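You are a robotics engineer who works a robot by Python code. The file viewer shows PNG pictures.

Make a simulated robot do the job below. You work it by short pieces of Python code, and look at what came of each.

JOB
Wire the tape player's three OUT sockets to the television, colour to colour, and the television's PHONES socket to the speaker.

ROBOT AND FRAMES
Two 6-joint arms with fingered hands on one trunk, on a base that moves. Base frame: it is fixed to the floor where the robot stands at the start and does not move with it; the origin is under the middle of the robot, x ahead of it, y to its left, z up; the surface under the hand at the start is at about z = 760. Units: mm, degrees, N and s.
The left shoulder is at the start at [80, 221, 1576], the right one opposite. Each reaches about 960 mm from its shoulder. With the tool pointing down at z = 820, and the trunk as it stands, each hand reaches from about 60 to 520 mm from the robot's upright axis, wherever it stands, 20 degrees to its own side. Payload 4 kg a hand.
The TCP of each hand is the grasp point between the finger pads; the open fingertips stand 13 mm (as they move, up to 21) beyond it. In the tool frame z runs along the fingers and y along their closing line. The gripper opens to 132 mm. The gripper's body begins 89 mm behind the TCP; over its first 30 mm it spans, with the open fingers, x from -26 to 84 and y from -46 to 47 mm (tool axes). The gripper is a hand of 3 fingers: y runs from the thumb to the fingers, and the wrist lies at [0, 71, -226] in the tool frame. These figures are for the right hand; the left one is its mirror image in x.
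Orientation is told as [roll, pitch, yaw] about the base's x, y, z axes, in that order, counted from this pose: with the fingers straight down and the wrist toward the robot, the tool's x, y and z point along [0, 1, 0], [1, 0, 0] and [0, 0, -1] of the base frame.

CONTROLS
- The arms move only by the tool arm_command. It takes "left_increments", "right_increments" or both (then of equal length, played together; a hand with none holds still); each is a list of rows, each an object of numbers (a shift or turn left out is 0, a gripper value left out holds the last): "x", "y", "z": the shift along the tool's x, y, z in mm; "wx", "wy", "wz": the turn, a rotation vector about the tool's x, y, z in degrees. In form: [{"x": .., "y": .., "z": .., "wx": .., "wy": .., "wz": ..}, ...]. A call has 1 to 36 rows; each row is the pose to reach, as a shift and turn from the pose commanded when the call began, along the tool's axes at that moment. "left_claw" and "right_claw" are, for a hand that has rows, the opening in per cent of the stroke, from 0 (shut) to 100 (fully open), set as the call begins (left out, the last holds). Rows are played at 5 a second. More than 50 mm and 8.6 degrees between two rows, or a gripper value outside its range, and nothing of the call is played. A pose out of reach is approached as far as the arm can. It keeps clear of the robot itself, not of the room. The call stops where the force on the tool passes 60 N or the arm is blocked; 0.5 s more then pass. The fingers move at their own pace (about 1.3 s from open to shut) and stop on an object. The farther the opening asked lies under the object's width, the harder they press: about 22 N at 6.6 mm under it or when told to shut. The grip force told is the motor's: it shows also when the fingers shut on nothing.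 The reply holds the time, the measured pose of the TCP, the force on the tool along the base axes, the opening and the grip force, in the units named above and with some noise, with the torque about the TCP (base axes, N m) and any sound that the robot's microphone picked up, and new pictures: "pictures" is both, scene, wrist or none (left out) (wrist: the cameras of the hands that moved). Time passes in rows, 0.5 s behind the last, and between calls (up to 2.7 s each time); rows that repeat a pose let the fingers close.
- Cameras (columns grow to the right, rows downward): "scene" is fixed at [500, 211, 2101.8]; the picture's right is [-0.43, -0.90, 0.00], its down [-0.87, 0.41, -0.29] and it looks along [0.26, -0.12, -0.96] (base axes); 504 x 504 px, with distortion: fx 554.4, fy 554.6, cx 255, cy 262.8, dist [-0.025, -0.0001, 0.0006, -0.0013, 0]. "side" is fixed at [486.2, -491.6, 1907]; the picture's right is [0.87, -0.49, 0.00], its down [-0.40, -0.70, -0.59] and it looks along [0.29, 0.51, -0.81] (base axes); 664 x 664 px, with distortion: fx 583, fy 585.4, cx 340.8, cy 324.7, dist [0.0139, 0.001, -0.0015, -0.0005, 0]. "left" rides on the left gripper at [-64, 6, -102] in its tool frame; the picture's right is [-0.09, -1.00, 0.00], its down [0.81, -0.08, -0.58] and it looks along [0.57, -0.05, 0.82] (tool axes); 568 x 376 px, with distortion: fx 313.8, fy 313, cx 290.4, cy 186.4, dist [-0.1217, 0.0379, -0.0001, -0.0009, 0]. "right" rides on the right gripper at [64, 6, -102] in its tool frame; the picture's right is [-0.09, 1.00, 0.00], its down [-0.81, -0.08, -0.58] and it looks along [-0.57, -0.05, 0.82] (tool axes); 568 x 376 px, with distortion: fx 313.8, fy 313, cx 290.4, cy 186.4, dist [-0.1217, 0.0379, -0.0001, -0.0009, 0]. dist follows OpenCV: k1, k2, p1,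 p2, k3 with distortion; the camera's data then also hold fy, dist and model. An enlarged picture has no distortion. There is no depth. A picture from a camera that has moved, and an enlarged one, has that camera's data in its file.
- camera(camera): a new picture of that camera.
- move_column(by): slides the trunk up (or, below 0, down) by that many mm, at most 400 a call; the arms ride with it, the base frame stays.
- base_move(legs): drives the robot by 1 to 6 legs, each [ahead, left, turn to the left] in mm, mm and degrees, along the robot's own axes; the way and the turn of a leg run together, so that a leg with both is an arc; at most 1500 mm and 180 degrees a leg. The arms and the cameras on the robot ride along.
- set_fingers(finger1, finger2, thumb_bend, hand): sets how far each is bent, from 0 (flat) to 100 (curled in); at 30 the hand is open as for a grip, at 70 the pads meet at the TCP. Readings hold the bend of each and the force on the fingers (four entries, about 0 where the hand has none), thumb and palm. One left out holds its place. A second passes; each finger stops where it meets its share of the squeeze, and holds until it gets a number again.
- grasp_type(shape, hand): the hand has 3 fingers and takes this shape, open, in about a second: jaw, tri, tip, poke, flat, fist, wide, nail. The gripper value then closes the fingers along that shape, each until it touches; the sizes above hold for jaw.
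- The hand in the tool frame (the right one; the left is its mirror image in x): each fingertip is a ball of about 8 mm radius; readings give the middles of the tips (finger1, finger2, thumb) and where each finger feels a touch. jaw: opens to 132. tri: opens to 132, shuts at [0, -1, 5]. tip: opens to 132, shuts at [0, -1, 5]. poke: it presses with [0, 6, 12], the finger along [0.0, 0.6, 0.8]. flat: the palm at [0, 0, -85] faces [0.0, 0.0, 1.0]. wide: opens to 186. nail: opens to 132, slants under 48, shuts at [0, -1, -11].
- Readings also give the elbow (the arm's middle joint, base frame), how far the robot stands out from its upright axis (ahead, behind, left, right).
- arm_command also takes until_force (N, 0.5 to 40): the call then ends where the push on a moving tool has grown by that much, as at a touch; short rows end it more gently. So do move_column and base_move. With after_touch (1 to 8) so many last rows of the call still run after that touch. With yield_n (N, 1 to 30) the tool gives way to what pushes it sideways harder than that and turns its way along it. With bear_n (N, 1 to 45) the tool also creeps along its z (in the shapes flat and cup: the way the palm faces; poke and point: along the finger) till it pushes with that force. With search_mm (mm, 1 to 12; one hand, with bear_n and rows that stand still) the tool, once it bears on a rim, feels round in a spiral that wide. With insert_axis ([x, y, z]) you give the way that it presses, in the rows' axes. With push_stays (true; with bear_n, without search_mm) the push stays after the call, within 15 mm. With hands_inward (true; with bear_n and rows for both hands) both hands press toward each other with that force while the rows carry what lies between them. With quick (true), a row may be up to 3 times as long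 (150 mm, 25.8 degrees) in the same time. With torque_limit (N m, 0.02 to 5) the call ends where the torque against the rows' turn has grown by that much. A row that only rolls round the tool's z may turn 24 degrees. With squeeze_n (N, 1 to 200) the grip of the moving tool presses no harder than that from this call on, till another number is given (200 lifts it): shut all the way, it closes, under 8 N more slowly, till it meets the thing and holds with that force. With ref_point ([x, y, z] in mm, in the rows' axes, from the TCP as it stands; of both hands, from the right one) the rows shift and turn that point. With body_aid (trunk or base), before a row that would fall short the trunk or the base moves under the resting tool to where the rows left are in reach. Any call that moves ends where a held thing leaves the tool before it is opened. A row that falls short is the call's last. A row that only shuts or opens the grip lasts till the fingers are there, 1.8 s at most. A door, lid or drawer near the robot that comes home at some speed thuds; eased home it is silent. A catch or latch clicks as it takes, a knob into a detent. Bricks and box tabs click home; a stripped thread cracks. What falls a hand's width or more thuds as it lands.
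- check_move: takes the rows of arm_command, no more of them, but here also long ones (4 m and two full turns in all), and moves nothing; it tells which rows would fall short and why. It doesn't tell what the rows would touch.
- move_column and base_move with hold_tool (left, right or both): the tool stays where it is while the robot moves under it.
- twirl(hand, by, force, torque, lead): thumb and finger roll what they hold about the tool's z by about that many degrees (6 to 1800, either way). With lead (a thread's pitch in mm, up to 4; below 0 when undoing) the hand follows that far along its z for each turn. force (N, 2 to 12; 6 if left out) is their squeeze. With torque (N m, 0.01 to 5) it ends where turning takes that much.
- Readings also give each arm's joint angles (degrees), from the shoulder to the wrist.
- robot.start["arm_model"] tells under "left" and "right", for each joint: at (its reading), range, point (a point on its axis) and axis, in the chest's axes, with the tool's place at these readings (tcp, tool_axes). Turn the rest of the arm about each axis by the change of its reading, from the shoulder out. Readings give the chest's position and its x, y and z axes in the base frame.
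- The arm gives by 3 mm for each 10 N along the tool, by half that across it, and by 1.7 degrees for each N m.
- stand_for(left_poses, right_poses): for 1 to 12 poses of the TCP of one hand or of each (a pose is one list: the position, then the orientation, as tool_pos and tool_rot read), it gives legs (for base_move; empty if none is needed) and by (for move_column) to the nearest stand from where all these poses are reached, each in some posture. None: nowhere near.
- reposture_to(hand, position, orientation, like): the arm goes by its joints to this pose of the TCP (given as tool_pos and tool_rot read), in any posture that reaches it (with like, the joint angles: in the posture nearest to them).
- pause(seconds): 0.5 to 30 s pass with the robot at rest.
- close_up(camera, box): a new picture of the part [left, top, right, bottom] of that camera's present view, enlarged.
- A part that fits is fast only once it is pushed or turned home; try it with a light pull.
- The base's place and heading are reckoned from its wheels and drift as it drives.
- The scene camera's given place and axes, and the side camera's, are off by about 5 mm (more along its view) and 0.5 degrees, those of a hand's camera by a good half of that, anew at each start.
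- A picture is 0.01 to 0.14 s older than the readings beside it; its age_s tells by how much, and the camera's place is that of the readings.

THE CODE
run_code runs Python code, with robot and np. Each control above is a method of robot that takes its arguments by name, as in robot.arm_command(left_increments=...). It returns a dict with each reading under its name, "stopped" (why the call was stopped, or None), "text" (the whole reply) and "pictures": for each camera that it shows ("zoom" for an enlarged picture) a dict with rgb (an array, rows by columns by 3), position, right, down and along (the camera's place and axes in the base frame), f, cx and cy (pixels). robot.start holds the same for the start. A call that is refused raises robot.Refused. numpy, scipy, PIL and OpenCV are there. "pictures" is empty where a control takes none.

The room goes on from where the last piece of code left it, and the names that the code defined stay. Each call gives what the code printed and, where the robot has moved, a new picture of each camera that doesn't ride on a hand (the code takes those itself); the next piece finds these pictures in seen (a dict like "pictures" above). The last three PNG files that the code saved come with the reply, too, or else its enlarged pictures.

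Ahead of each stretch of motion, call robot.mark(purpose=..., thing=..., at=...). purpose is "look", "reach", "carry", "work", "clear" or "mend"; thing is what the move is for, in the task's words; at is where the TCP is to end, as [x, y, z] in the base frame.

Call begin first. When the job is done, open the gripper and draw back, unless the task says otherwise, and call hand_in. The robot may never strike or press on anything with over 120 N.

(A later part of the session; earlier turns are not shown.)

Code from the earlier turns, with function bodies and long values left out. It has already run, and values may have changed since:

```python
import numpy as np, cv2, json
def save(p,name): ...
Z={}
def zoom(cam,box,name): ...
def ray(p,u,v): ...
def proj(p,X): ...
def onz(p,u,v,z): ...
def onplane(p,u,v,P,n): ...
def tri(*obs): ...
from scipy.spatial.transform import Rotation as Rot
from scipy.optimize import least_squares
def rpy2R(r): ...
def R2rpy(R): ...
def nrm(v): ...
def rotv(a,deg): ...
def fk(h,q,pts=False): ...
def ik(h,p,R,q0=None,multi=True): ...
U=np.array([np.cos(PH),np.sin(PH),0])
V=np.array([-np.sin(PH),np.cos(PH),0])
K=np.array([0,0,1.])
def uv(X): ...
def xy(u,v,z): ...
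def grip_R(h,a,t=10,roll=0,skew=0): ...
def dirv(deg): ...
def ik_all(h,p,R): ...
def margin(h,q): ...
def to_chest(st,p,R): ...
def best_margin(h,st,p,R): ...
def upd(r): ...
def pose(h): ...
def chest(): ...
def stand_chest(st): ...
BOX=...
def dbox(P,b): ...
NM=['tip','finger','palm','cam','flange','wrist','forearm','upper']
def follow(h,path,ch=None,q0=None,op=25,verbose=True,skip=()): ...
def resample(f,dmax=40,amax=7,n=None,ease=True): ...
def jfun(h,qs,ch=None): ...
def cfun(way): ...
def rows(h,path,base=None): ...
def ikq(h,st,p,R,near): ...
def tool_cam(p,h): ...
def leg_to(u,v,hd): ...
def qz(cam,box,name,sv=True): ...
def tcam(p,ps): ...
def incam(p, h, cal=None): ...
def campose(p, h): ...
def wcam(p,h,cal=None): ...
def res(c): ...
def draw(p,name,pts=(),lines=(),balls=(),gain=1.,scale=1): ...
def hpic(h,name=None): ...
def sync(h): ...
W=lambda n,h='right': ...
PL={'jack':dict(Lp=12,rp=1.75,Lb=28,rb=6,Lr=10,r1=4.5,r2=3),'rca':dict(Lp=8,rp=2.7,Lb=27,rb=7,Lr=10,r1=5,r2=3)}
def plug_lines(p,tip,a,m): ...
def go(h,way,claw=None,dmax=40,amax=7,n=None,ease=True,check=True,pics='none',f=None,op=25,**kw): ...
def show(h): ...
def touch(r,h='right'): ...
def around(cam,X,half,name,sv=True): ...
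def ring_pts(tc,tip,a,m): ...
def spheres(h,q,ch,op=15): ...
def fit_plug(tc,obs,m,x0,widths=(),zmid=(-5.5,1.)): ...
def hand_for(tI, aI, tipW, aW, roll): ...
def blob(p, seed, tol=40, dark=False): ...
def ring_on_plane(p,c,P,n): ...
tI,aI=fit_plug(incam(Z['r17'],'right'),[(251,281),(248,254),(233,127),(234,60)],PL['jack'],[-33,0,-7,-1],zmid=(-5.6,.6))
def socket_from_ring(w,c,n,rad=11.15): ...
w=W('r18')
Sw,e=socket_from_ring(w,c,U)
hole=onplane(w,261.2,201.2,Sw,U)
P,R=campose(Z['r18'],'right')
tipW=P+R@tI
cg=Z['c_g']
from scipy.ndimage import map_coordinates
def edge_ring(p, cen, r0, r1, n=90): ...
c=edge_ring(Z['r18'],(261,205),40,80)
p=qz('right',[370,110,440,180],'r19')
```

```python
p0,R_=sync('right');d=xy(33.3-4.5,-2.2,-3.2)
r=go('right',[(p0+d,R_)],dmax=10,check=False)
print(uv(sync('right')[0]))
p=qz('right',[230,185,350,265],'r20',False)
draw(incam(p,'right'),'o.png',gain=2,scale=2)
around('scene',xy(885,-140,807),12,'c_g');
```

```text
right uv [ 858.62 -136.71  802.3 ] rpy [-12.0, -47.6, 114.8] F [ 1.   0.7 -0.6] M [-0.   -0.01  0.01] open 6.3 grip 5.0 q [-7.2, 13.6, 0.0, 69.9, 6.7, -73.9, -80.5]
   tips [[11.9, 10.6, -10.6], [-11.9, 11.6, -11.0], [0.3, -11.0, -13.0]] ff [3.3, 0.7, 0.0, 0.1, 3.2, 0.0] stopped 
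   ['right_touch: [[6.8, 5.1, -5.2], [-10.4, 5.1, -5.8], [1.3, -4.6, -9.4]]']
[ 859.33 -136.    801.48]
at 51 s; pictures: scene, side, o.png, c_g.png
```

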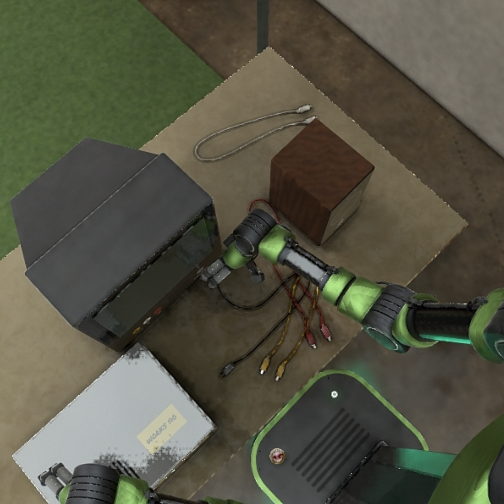

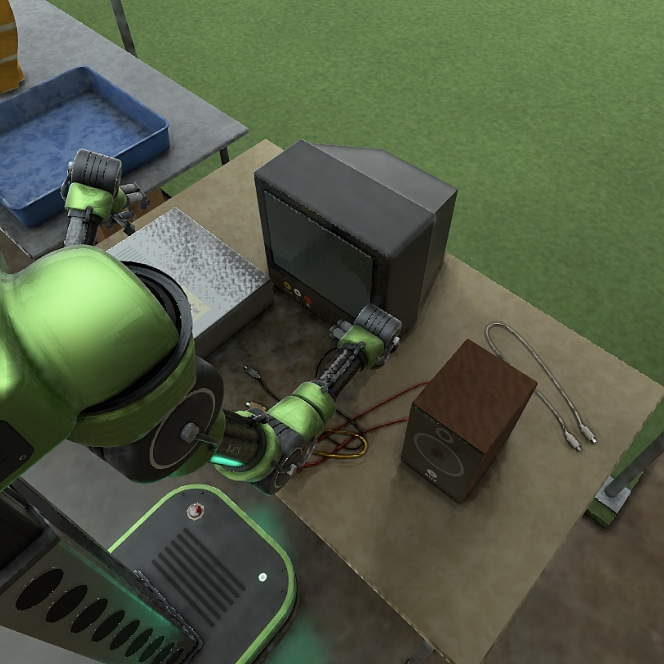

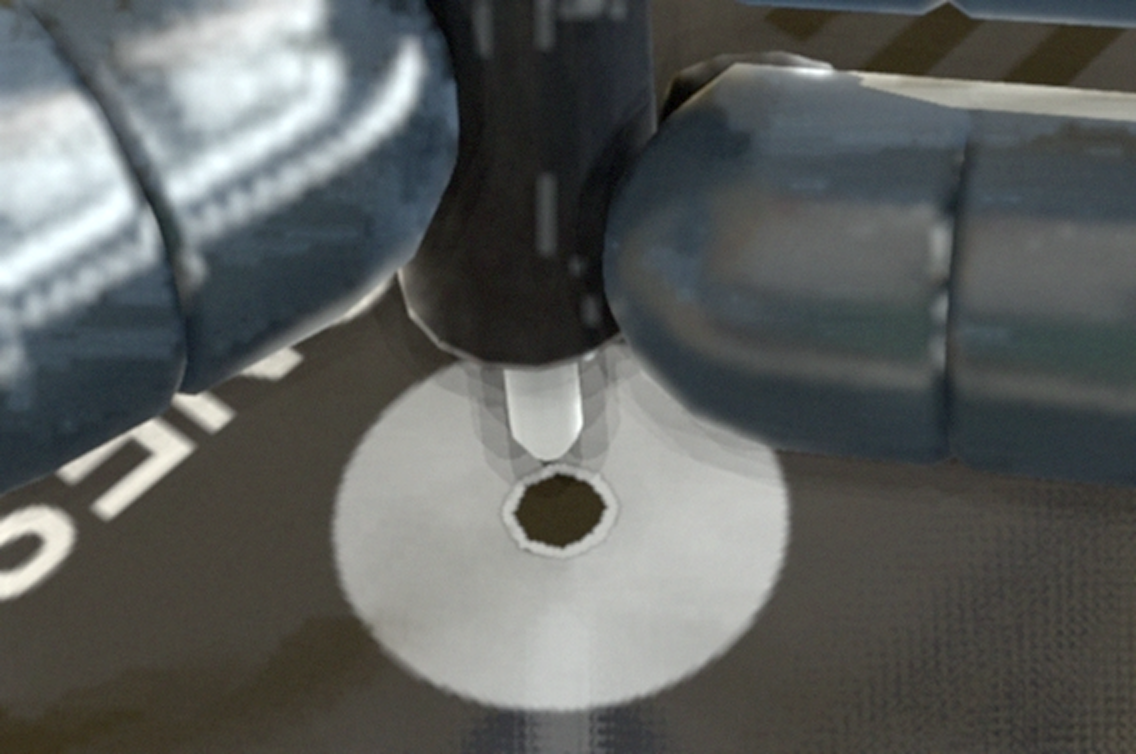

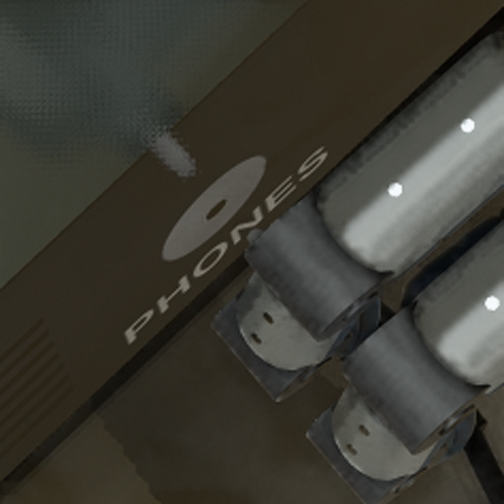

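```python
def solve_d(X,*obs):
    # obs: (camera, pin px, hole px, weight); returns hole - pin in table axes
    A=[];b=[]
    for p,t,h_,wt in obs:
        J=np.stack([proj(p,[X+e])[0]-proj(p,[X])[0] for e in(U,V,K)],1);s=np.linalg.norm(J)/np.sqrt(2)
        A.append(J/s*wt);b.append((np.array(h_,float)-t)/s*wt)
    A=np.vstack(A);b=np.hstack(b);d=np.linalg.lstsq(A,b,rcond=None)[0];print('d',d,'res',A@d-b);return d
w=W('r20');c=edge_ring(Z['r20'],(280,262),80,125);Sw=socket_from_ring(w,c,U,11.5)[0];print('socket',uv(Sw))
d=solve_d(Sw,(w,(273,213),(280,255.5),2),(Z['c_g'],(256,237),(217,210),1))
P,R=campose(Z['r20'],'right');o,dd=ray(w,273,213);tI2=R.T@(o+dd*np.linalg.norm(P+R@(tI-aI*1.75)-o)-P);print('by plug fit',uv(Sw-P-R@tI2),'tip centre in tool by two views',R.T@(Sw-xy(*d)-P),tI-aI*1.75)
```

```text
socket [ 897.49 -139.01  804.84]
d [ 8.09  0.91 -0.2 ] res [ 0.07 -0.21  0.07 -0.43]
by plug fit [7.53 0.45 0.09] tip centre in tool by two views [-30.47  -1.71  -0.87] [-31.15  -2.03  -0.48]
at 51 s; pictures: none, as the robot has not moved
```

```python
def push(h,lat,fwd,axis,step=.8,fast=0,**kw):
    p0,R_=sync(h);s=list(np.linspace(0,fast,int(np.ceil(fast/2.5))+1)[1:]) if fast else []
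    s+=list(np.linspace(fast,fwd,int(np.ceil((fwd-fast)/step))+1)[1:])
    path=[(p0+lat+axis*a_,R_) for a_ in s]
    r=upd(robot.arm_command(**{h+'_increments':rows(h,path,(p0,R_))},**kw));show(h);touch(r,h);print('moved',uv(sync(h)[0]-p0));return r
robot.mark(purpose='work',thing='black cable plug into PHONES',at=(pose('right')[0]+U*20).tolist())
r=push('right',V*.7-K*.1,20.5,U,step=.8,fast=5,until_force=3)
p=qz('right',[200,130,390,256],'r21',False)
draw(incam(p,'right'),'o.png',gain=2,scale=2)
```

```text
right uv [ 869.93 -136.36  801.1 ] rpy [-12.1, -47.5, 114.8] F [-0.13 -0.06 -0.3 ] M [ 0.03 -0.02  0.  ] open 0.2 grip 5.2 q [-7.2, 15.6, 0.0, 67.0, 6.7, -73.0, -80.6]
   tips [[11.8, 5.4, -9.9], [-12.0, 5.3, -10.2], [-0.1, -6.3, -12.0]] ff [0.0, 0.1, 0.0, 0.1, 0.1, 0.1] stopped stopped in row 11 (right hand): the held thing left the tool; the commanded pose is now the measured one
   []
moved [11.63  2.89  0.39]
at 54 s; pictures: scene, side, o.png
```

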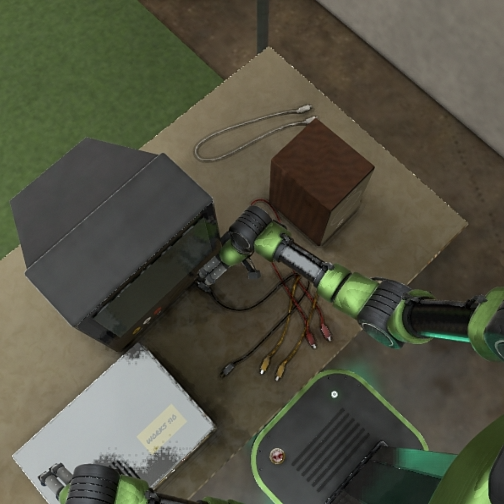

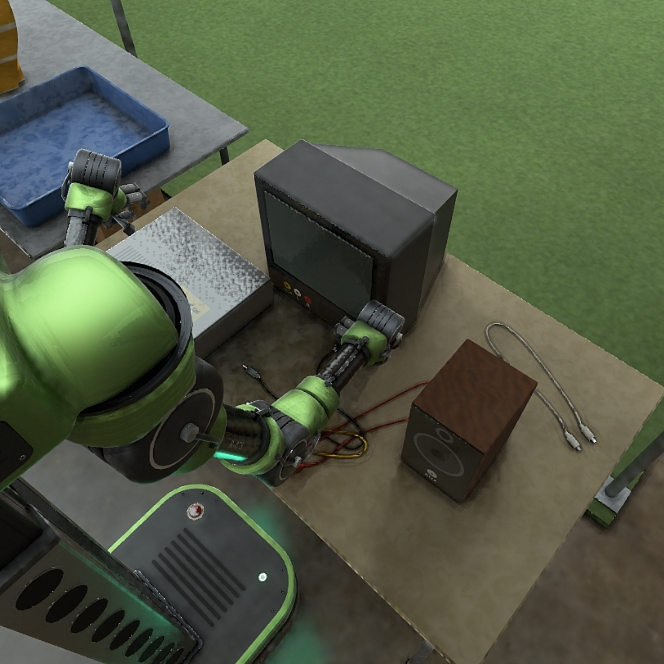

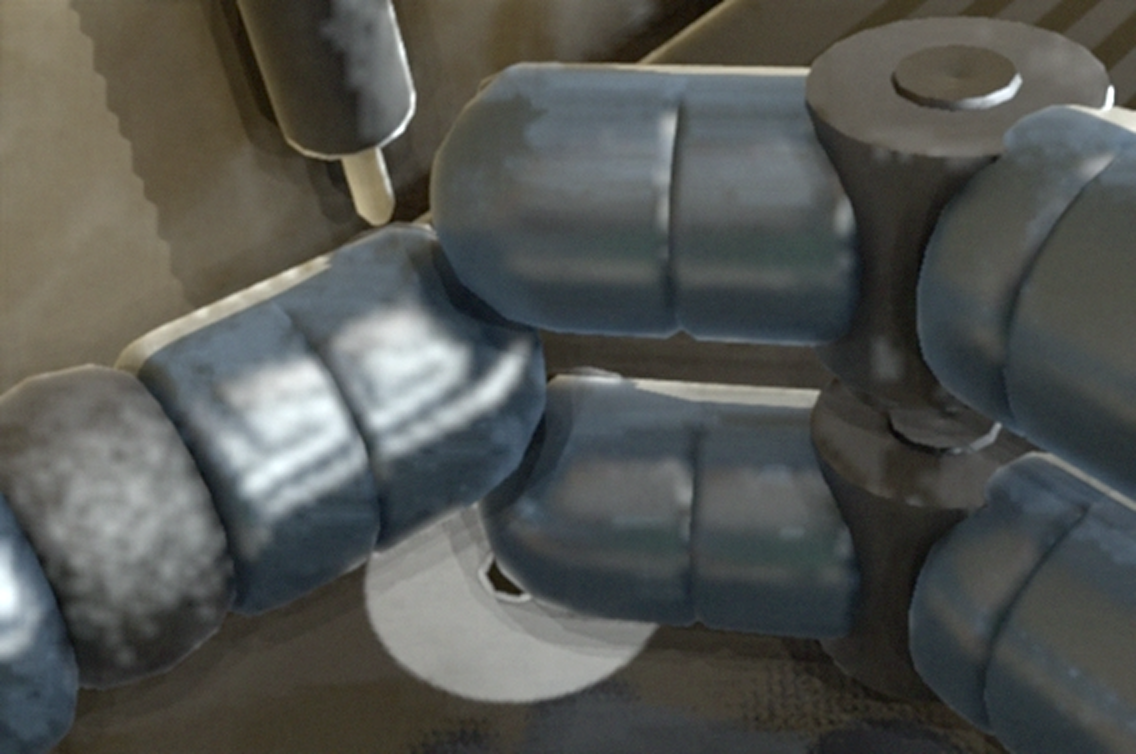

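```python
p=qz('right',[150,0,400,166],'r22',False)
draw(incam(p,'right'),'o.png',gain=2,scale=2)
around('scene',xy(800,-160,770),45,'c_g');
```

```text
at 54 s; pictures: o.png, c_g.png
```

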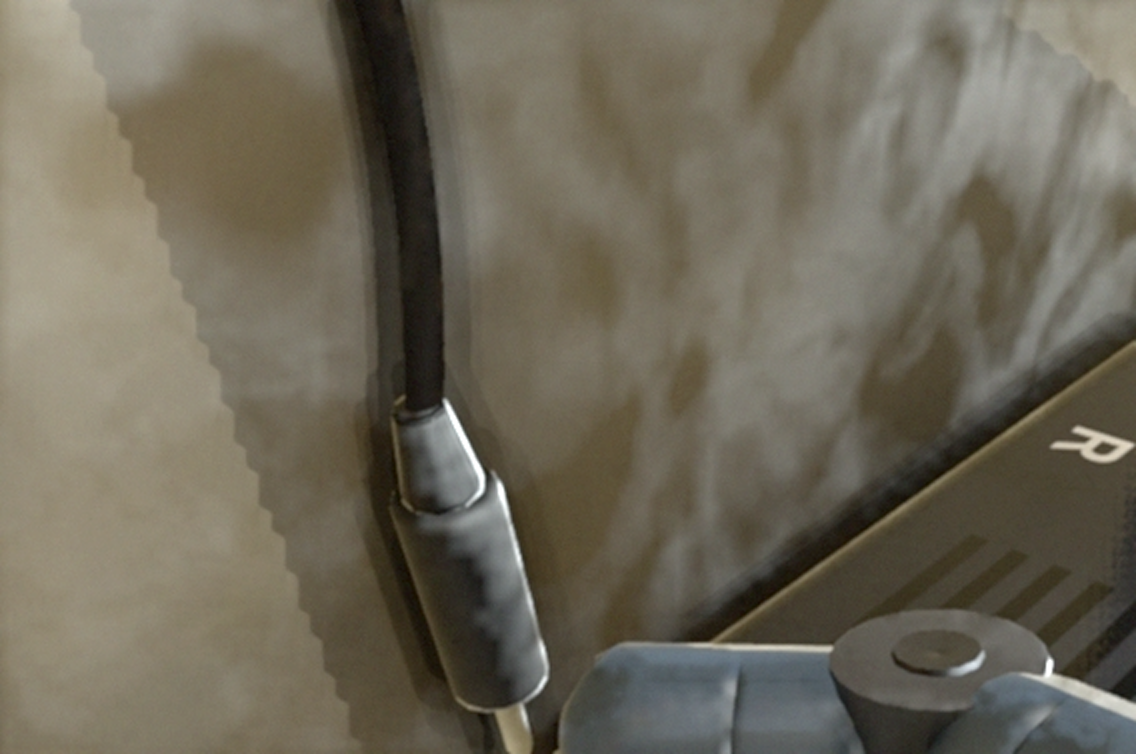

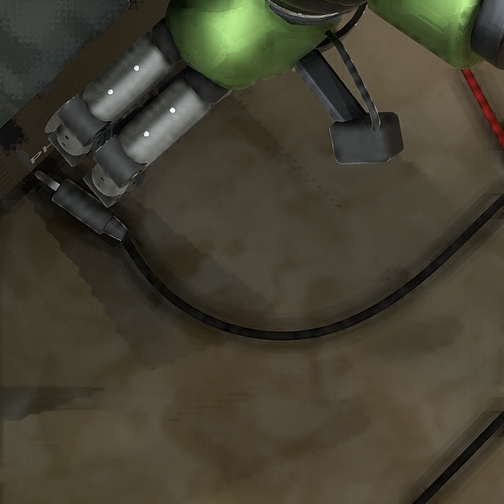

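```python
w=W('r22');rear=onz(w,211,203,765.5);tp_=onz(W('r21'),188,104,765.5);print(uv(rear),uv(tp_),np.linalg.norm(tp_-rear))
cg=Z['c_g'];print(uv(onz(cg,125,238,765.5)),uv(onz(cg,40,175,765.5)))
a=nrm(tp_-rear);print(np.degrees(np.arctan2(a@V,a@U)))
BOX['tv']=([896,-219,760],[1260,136,1125])
front=rear+a*37.7
for t in(0,3,5,7,9):
    Rg=grip_R('right',a,t,-3);Pg=front-a*8-Rg@np.array([-12,0,-11]);Pg[2]=759
    q=follow('right',[(Pg,Rg)],q0=[-25,25,0,55,-30,-80,-60],op=18)[0];S=spheres('right',q,chest(),18);d_=dbox(uv(S[:,:3]),BOX['tv'])-S[:,3]
    print(t,uv(Pg),{NM[i]:round(d_[S[:,4]==i].min()) for i in range(7)})
```

```text
[ 848.96 -120.41  765.5 ] [ 898.42 -112.97  765.5 ] 50.01168026433445
[ 845.28 -125.49  765.5 ] [ 892.89 -118.95  765.5 ]
8.552935323227413
  row 0 out of reach
  right 1 rows; joint margin 35 at row 0 min|q6| 80 end [-25.  25.  55. -30. -80. -60.] {}
0 [ 866.55 -118.34  759.  ] {'tip': -9, 'finger': -6, 'palm': 0, 'cam': 51, 'flange': 5, 'wrist': 12, 'forearm': 74}
  right 1 rows; joint margin 16 at row 0 min|q6| 80 end [-30.  42.  18. -41. -80. -53.] {'tv:tip': (12, 0), 'tv:wrist': (-3, 0), 'table:tip': (-1, 0), 'table:finger': (6, 0)}
3 [ 867.14 -118.29  759.  ] {'tip': 12, 'finger': 13, 'palm': 5, 'cam': 57, 'flange': 5, 'wrist': -3, 'forearm': 56}
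  right 1 rows; joint margin 25 at row 0 min|q6| 82 end [-30.  37.  27. -42. -82. -54.] {'tv:tip': (12, 0), 'tv:wrist': (6, 0), 'table:tip': (-2, 0), 'table:finger': (6, 0)}
5 [ 867.55 -118.25  759.  ] {'tip': 12, 'finger': 14, 'palm': 8, 'cam': 61, 'flange': 10, 'wrist': 6, 'forearm': 65}
  right 1 rows; joint margin 30 at row 0 min|q6| 82 end [-30.  35.  32. -42. -82. -54.] {'tv:tip': (12, 0), 'tv:palm': (11, 0), 'table:tip': (-2, 0), 'table:finger': (5, 0)}
7 [ 867.98 -118.2   759.  ] {'tip': 12, 'finger': 14, 'palm': 11, 'cam': 64, 'flange': 14, 'wrist': 13, 'forearm': 73}
  right 1 rows; joint margin 33 at row 0 min|q6| 82 end [-31.  32.  36. -43. -82. -53.] {'tv:tip': (12, 0), 'tv:finger': (15, 0), 'table:tip': (-2, 0), 'table:finger': (5, 0)}
9 [ 868.41 -118.16  759.  ] {'tip': 12, 'finger': 15, 'palm': 15, 'cam': 67, 'flange': 19, 'wrist': 21, 'forearm': 81}
at 54 s; pictures: none, as the robot has not moved
```

```python
Rg=grip_R('right',a,7.5,1);Pg=front-a*7.5-Rg@np.array([-12,0,-11]);Pg[2]=759
robot.mark(purpose='mend',thing='black cable plug for PHONES',at=Pg.tolist())
p0,R_=sync('right');mid=((p0+Pg)/2-U*7+K*12,Rot.from_rotvec(.5*Rot.from_matrix(Rg@R_.T).as_rotvec()).as_matrix()@R_)
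follow('right',resample(cfun([(p0,R_),mid,(Pg+K*16-U*1.5,Rg)]),25,6),op=18)
r=go('right',[mid,(Pg+K*16-U*1.5,Rg)],dmax=25,amax=6,claw=14,check=False)
print(uv(sync('right')[0]))
p=qz('right',[190,85,410,231],'r23',False)
draw(incam(p,'right'),'o.png',gain=2,scale=2)
```

```text
right 10 rows; joint margin 30 at row 9 min|q6| 74 end [-29.  29.  45. -39. -85. -60.] {'tv:tip': (9, 0), 'tv:finger': (10, 0), 'table:tip': (15, 9), 'table:finger': (21, 0)}
right uv [ 866.34 -119.3   773.  ] rpy [-7.6, -1.2, 118.5] F [-0.38  0.14 -0.5 ] M [0.02 0.   0.01] open 17.9 grip 0.1 q [-28.8, 27.1, 0.0, 48.9, -38.7, -86.0, -60.6]
   tips [[11.3, 16.8, -10.8], [-11.7, 17.1, -10.3], [0.1, -18.1, -11.8]] ff [0.1, 0.1, 0.1, 0.0, 0.0, 0.0] stopped 
   []
[ 865.99 -121.53  773.88]
at 56 s; pictures: scene, side, o.png
```

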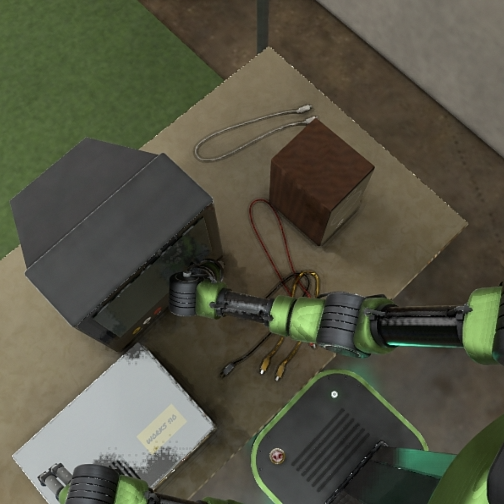

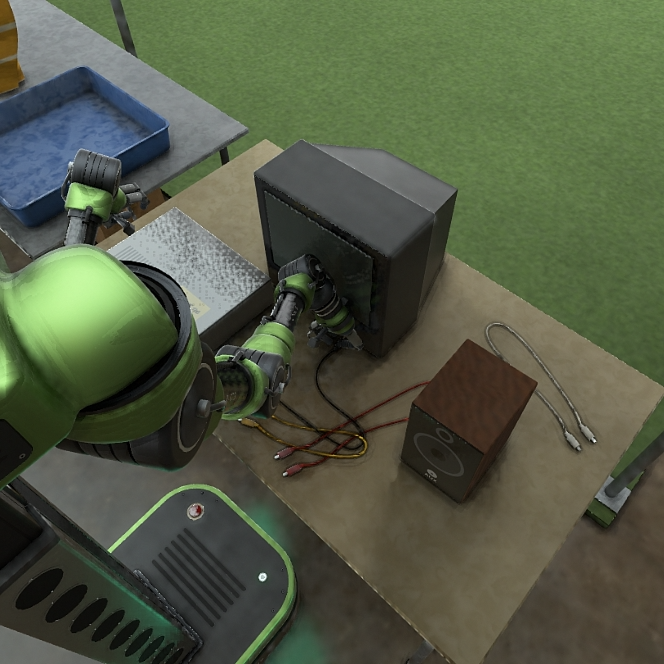

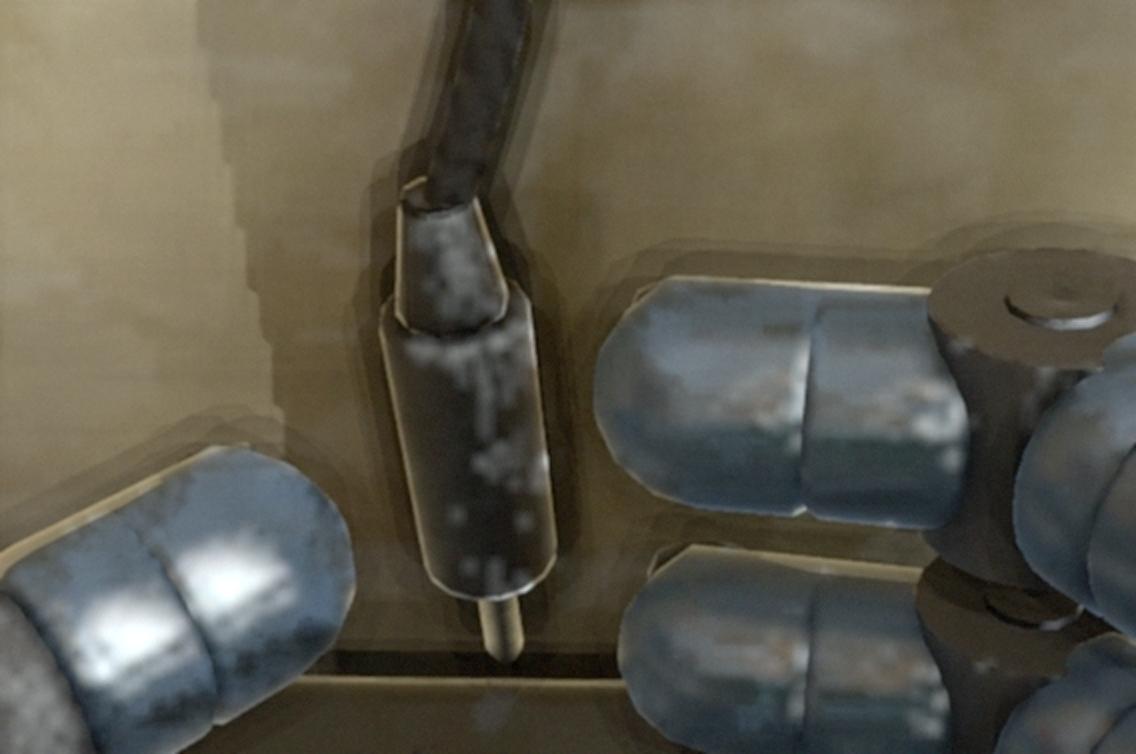

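```python
def fit_lying(w,obs,m,widths=(),z0=765.5,sz=1.5):
    obs=np.array(obs,float);t0=onz(w,*obs[0],z0);a0=t0-onz(w,*obs[-1],z0+m['r2']);th0=np.arctan2(a0[1],a0[0])
    def unpack(x): return x[:3],np.array([np.cos(x[3]),np.sin(x[3]),0])
    def res(x):
        t,a_=unpack(x);P,e1=ring_pts(w,t,a_,m);r=(proj(w,P)-obs).ravel()/1.5;r=list(r[np.isfinite(r)])
        for s_,rad,wpx in widths:
            c=t-a_*s_;q=proj(w,[c+e1*rad,c-e1*rad]);r.append((np.linalg.norm(q[0]-q[1])-wpx)/1.2)
        return np.r_[r,(t[2]-z0)/sz]
    s=least_squares(res,np.r_[t0,th0]);t,a_=unpack(s.x);print('tip',uv(t),'dir %.1f'%(np.degrees(s.x[3])-20),'res',s.fun.round(1));return t,a_
fit_lying(W('r14'),[(258,349),(251,312),(230,162),(223,94)],PL['jack'],z0=764,sz=50);print(uv(campose(Z['r14'],'right')[0]))
fit_lying(W('r23'),[(252,331),(248,300),(228,168),(220,106)],PL['jack'],sz=50)
tip,a=fit_lying(W('r23'),[(252,331),(248,300),(228,168),(220,106)],PL['jack'])
Rg=grip_R('right',a,7.5,1);Pg=tip-a*(14+7.2)-Rg@np.array([-12,-.5,-11]);print(uv(Pg))
r=go('right',[(np.r_[Pg[:2],768.],Rg),(np.r_[Pg[:2],750.],Rg)],dmax=3,ease=False,until_force=2,check=False)
r=upd(robot.arm_command(right_increments=[{},{},{}],bear_n=5));show('right');touch(r)
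print(uv(sync('right')[0]))
p=qz('right',[190,110,410,256],'r24',False)
draw(incam(p,'right'),'o.png',gain=2,scale=2)
```

```text
tip [742.75   7.5  764.78] dir 82.6 res [-0.7  0.3  0.6 -0.   0.7 -1.  -0.6  0.7  0. ]
[737.26 -25.5  757.18]
tip [ 898.35 -118.14  765.5 ] dir 8.7 res [ 0.2  0.6 -0.3 -0.2  0.2 -1.3 -0.1  0.9  0. ]
tip [ 898.35 -118.14  765.5 ] dir 8.7 res [ 0.2  0.6 -0.3 -0.2  0.2 -1.3 -0.1  0.9  0. ]
[ 866.95 -122.21  753.04]
right uv [ 869.55 -120.15  758.9 ] rpy [-7.5, -1.1, 118.6] F [ 0.34 -0.23  0.5 ] M [-0.02  0.01  0.01] open 18.4 grip 0.0 q [-28.6, 28.9, 0.0, 43.3, -39.0, -83.0, -58.3]
   tips [[11.3, 16.8, -10.8], [-11.7, 17.1, -10.3], [0.1, -18.1, -11.8]] ff [0.0, 0.1, 0.0, 0.0, 1.0, 0.0] stopped stopped in row 8 (right hand): the force on the tool changed by as much as was asked; the commanded pose now lies on the row's line, as far along as t
   ['right_touch: [-, -, [5.1, -17.5, -1.2]]']
right uv [ 869.24 -119.82  758.5 ] rpy [-7.7, -0.9, 118.5] F [-0.09 -2.31  3.9 ] M [-0.08  0.01  0.  ] open 18.7 grip 0.0 q [-28.7, 29.2, 0.0, 42.6, -39.2, -82.9, -57.9]
   tips [[11.3, 16.8, -10.8], [-11.7, 17.1, -10.3], [0.1, -18.1, -11.8]] ff [0.3, 0.0, 0.0, 0.0, 4.4, 0.1] stopped 
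   ['right_mean force: [0.24, -0.85, 4.04]', 'right_touch: [[16.5, 12.2, -2.8], -, [5.6, -17.4, -2.3]]']
[ 866.72 -121.68  757.59]
at 60 s; pictures: scene, side, o.png
```

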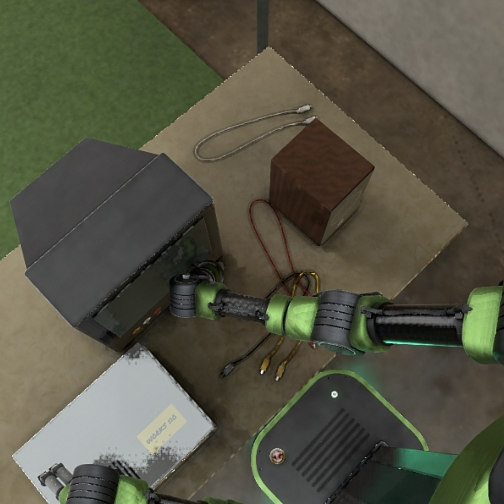

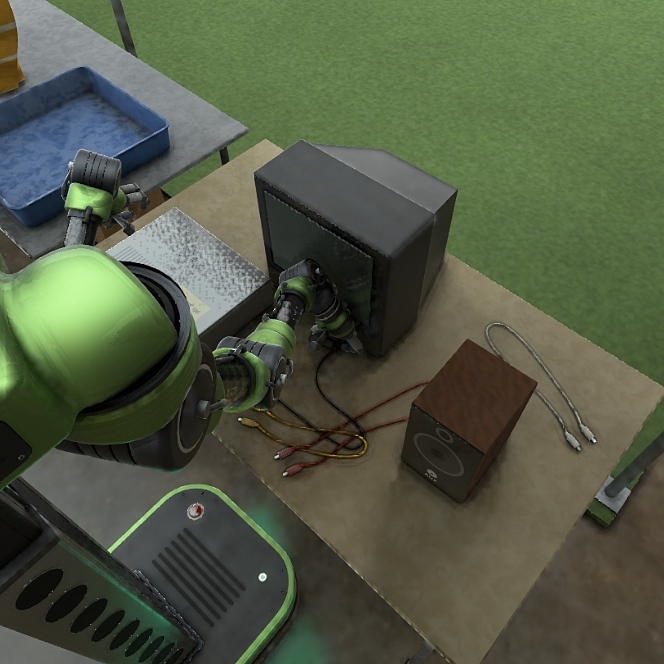

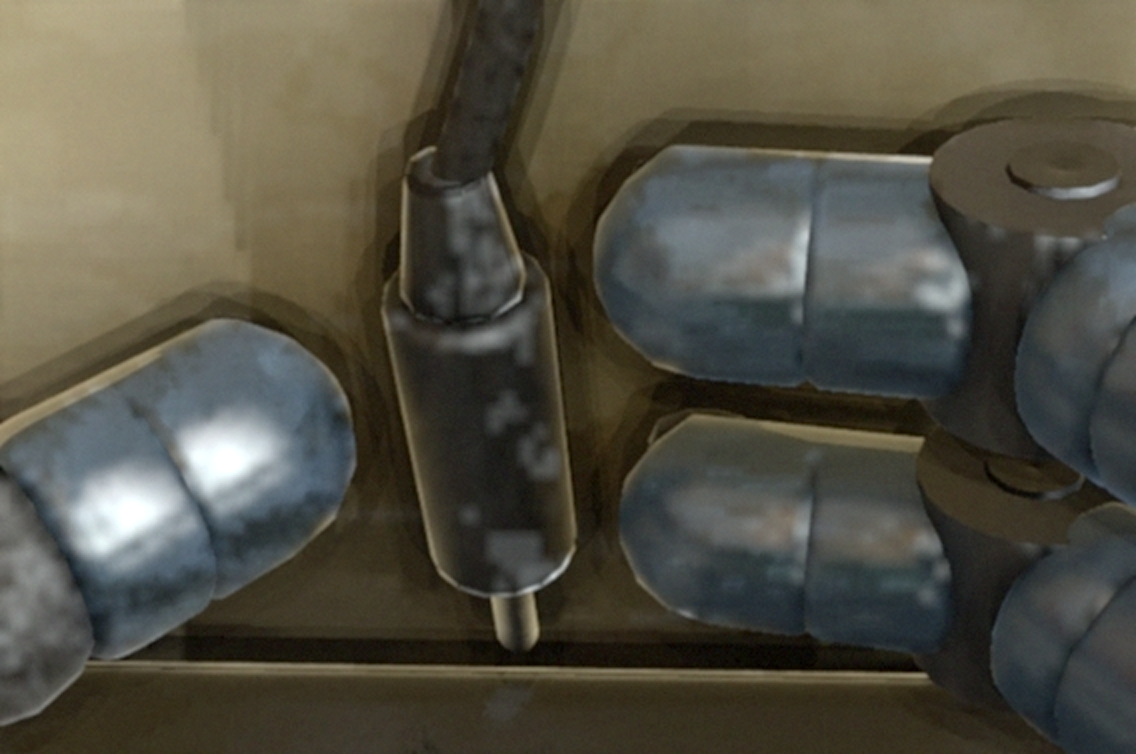

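```python
r=upd(robot.arm_command(right_increments=[{}]*6,right_claw=0,squeeze_n=22,bear_n=4));show('right');touch(r)
print(uv(sync('right')[0]))
p=qz('right',[190,110,410,256],'r25',False)
draw(incam(p,'right'),'o.png',gain=2,scale=2)
```

```text
right uv [ 867.85 -119.85  758.4 ] rpy [-7.6, -1.0, 118.5] F [-0.8  -0.45  2.3 ] M [0.02 0.05 0.01] open 7.8 grip 22.7 q [-28.7, 29.3, 0.0, 42.3, -39.1, -82.7, -57.8]
   tips [[12.1, 9.8, -12.2], [-12.1, 10.1, -12.6], [-0.3, -10.6, -14.5]] ff [11.7, 7.9, 0.0, 0.1, 15.9, 0.0] stopped 
   ['right_mean force: [-0.18, -0.19, 2.7]', 'right_touch: [[10.6, 5.9, -9.4], [-11.2, 3.9, -7.7], [0.1, -5.4, -11.6]]']
[ 867.89 -121.48  756.6 ]
at 61 s; pictures: scene, side, o.png
```

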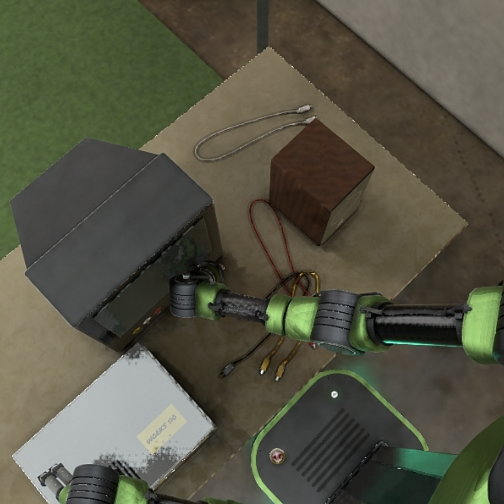

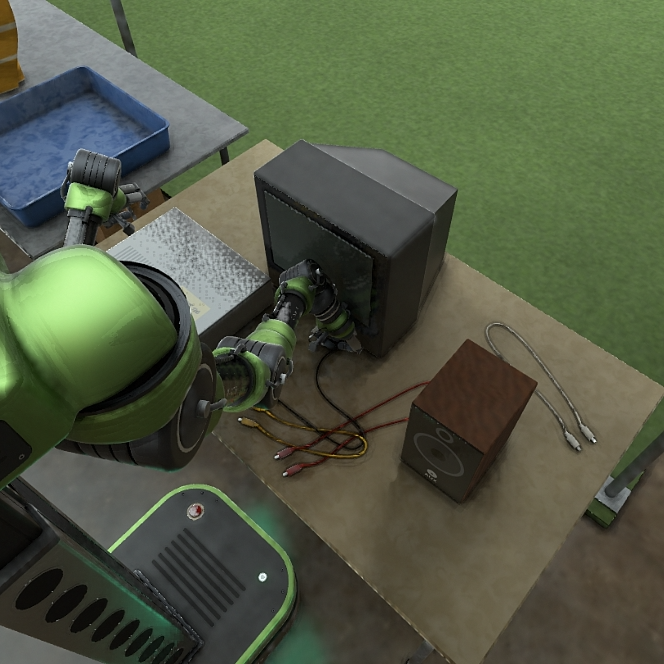

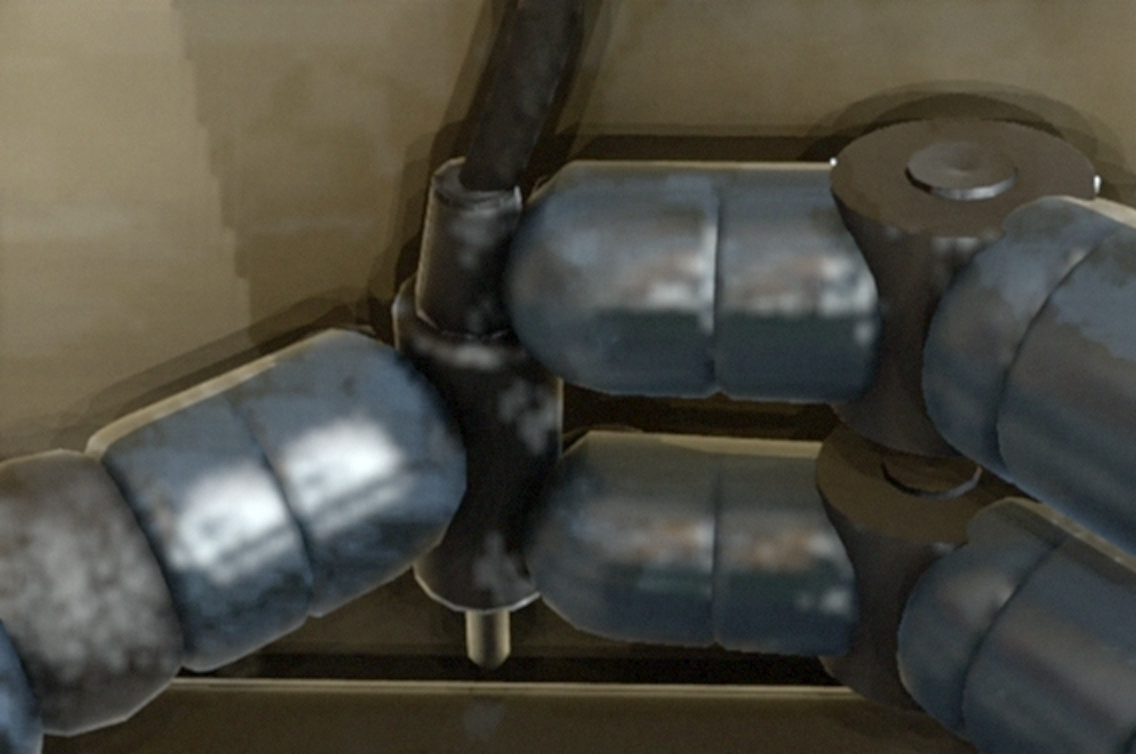

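```python
p0,R_=sync('right')
robot.mark(purpose='carry',thing='black cable plug to PHONES',at=xy(858,-136,802).tolist())
r=go('right',[(p0+K*10-U*5,R_)],dmax=6,check=False)
p=qz('right',[190,110,410,256],'r26',False)
draw(incam(p,'right'),'o.png',gain=2,scale=2)
r=upd(robot.pause(seconds=1));show('right');touch(r)
p=qz('right',[190,110,410,256],'r27',False)
draw(incam(p,'right'),'o2.png',gain=2,scale=2)
```

```text
right uv [ 862.72 -119.9   767.2 ] rpy [-7.7, -1.0, 118.6] F [ 0.24 -0.51 -0.5 ] M [-0.02  0.01  0.  ] open 5.9 grip 15.1 q [-29.0, 27.1, 0.0, 47.6, -38.8, -85.2, -59.5]
   tips [[12.1, 9.9, -10.8], [-11.7, 9.3, -11.2], [-0.3, -11.4, -14.1]] ff [6.6, 5.4, 0.0, 0.0, 11.2, 0.1] stopped 
   ['right_touch: [[9.0, 4.4, -8.3], [-8.2, 4.4, -6.0], [0.2, -4.4, -10.6]]']
right uv [ 862.46 -120.33  767.1 ] rpy [-7.7, -1.0, 118.6] F [-0.26 -0.44  0.2 ] M [ 0.02 -0.04  0.01] open 5.9 grip 15.6 q [-29.0, 27.0, 0.0, 47.8, -38.8, -85.3, -59.6]
   tips [[12.1, 9.9, -10.8], [-11.7, 9.3, -11.2], [-0.3, -11.4, -14.1]] ff [6.6, 5.5, 0.0, 0.0, 11.1, 0.0] stopped 
   ['right_mean force: [0.09, 0.21, -0.2]', 'right_touch: [[9.2, 5.0, -7.9], [-7.4, 4.2, -6.7], [-0.4, -5.9, -10.2]]']
at 63 s; pictures: scene, side, o.png, o2.png
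```

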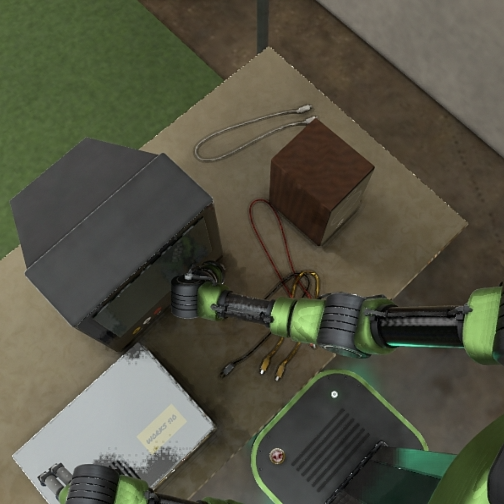

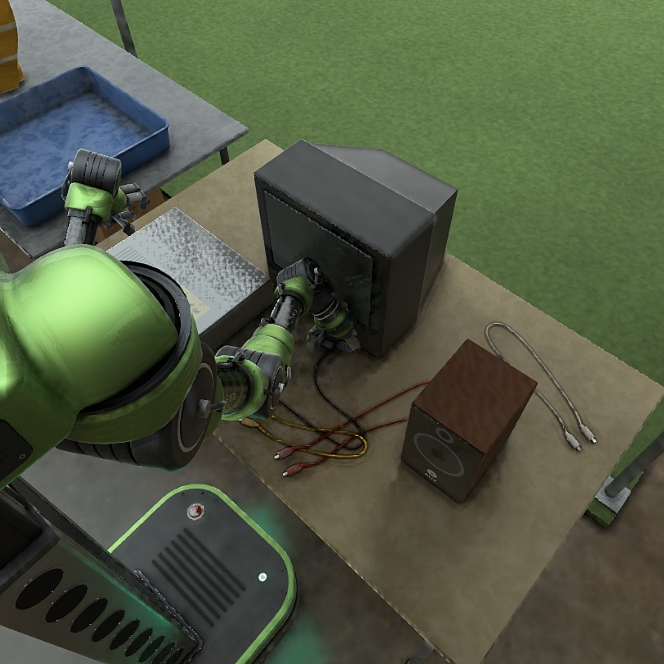

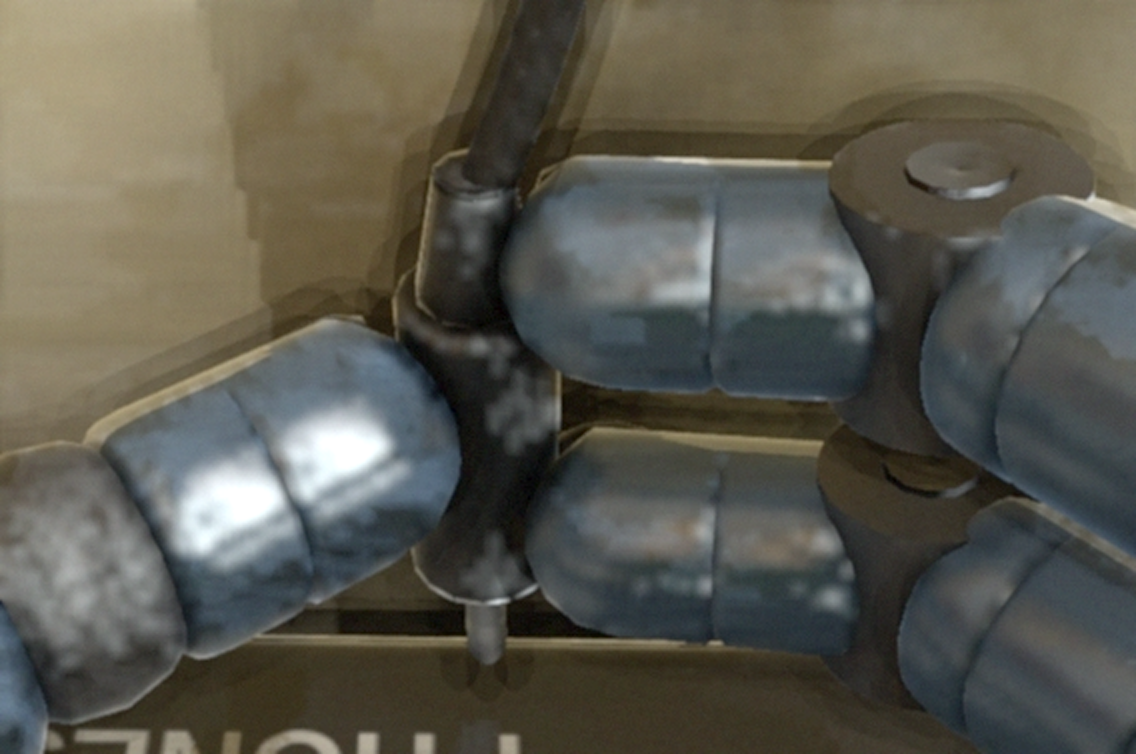

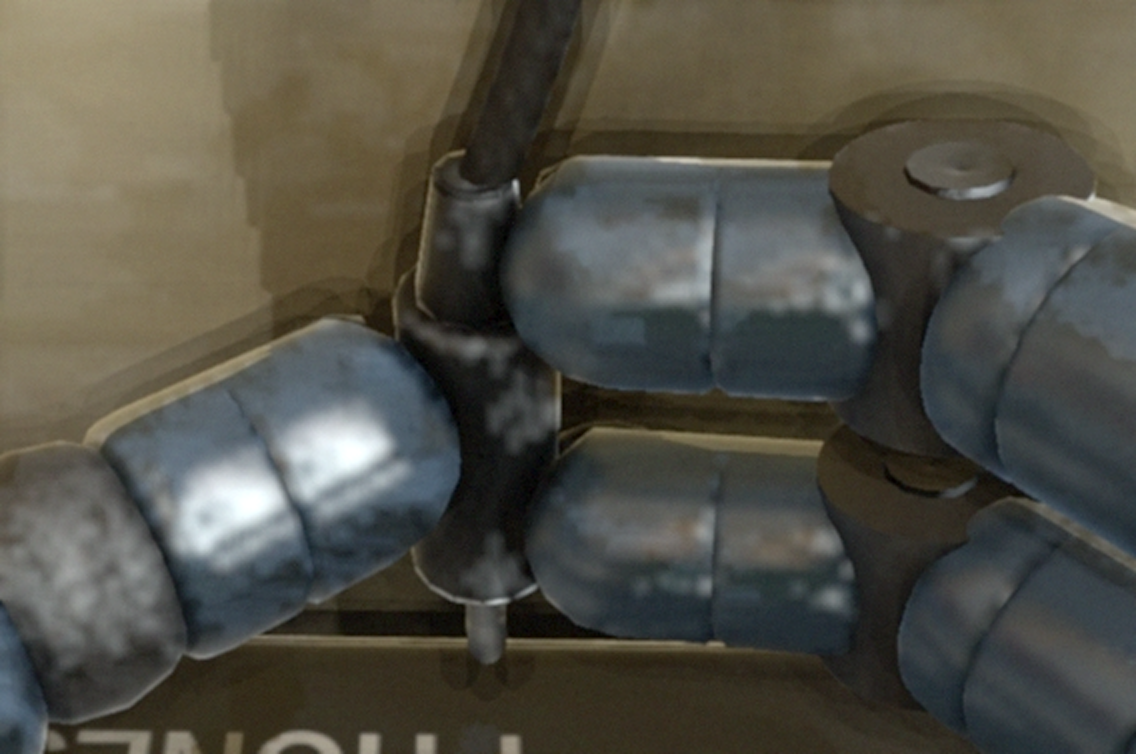

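```python
tI,aI=fit_plug(incam(Z['r27'],'right'),[(244,332),(240,302),(234,164),(237,99)],PL['jack'],[-33,0,-7,-1],zmid=(-7,1.5))
SP=xy(897.4,-139,804.8);UT=dirv(0.2)
def blend(R1,R2,s): return Rot.from_rotvec(s*Rot.from_matrix(R2@R1.T).as_rotvec()).as_matrix()@R1
Pp,Rp=hand_for(tI,aI,SP-U*6,UT,50);p0,R_=sync('right')
mid=((p0+Pp)/2-U*8+K*5,blend(R_,Rp,.5))
robot.mark(purpose='carry',thing='black cable plug to PHONES',at=Pp.tolist())
r=go('right',[mid,(Pp,Rp)],dmax=20,amax=5,op=8)
print(uv(sync('right')[0]))
p=qz('right',[230,185,350,265],'r28',False)
draw(incam(p,'right'),'o.png',gain=2,scale=2)
around('scene',xy(885,-140,807),12,'c_g');
```

```text
tip [-32.52  -3.44  -3.44] nose-down 7.1 yaw -4.8 mid [ 0.   -0.66 -7.49] res [-1.5 -0.   1.   0.2  2.3 -1.  -1.8  0.7 -0.3]
  right 12 rows; joint margin 30 at row 0 min|q6| 72 end [ -7.  15.  66.   9. -72. -84.] {'tv:tip': (18, 0), 'tv:palm': (18, 0), 'table:tip': (10, 0), 'table:finger': (18, 11)}
right uv [ 859.47 -133.51  800.8 ] rpy [-12.9, -48.9, 117.8] F [-0.15  0.48  0.  ] M [-0.03 -0.03  0.04] open 5.9 grip 15.6 q [-6.8, 14.5, 0.0, 67.8, 8.6, -72.6, -83.8]
   tips [[12.1, 9.9, -10.8], [-11.7, 9.3, -11.2], [0.0, -10.2, -14.3]] ff [7.1, 5.0, 0.0, 0.0, 11.3, 0.0] stopped 
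   ['right_touch: [[7.6, 4.8, -6.7], [-7.9, 4.3, -5.1], [0.0, -4.6, -10.3]]']
[ 859.02 -132.58  800.7 ]
at 66 s; pictures: scene, side, o.png, c_g.png
```

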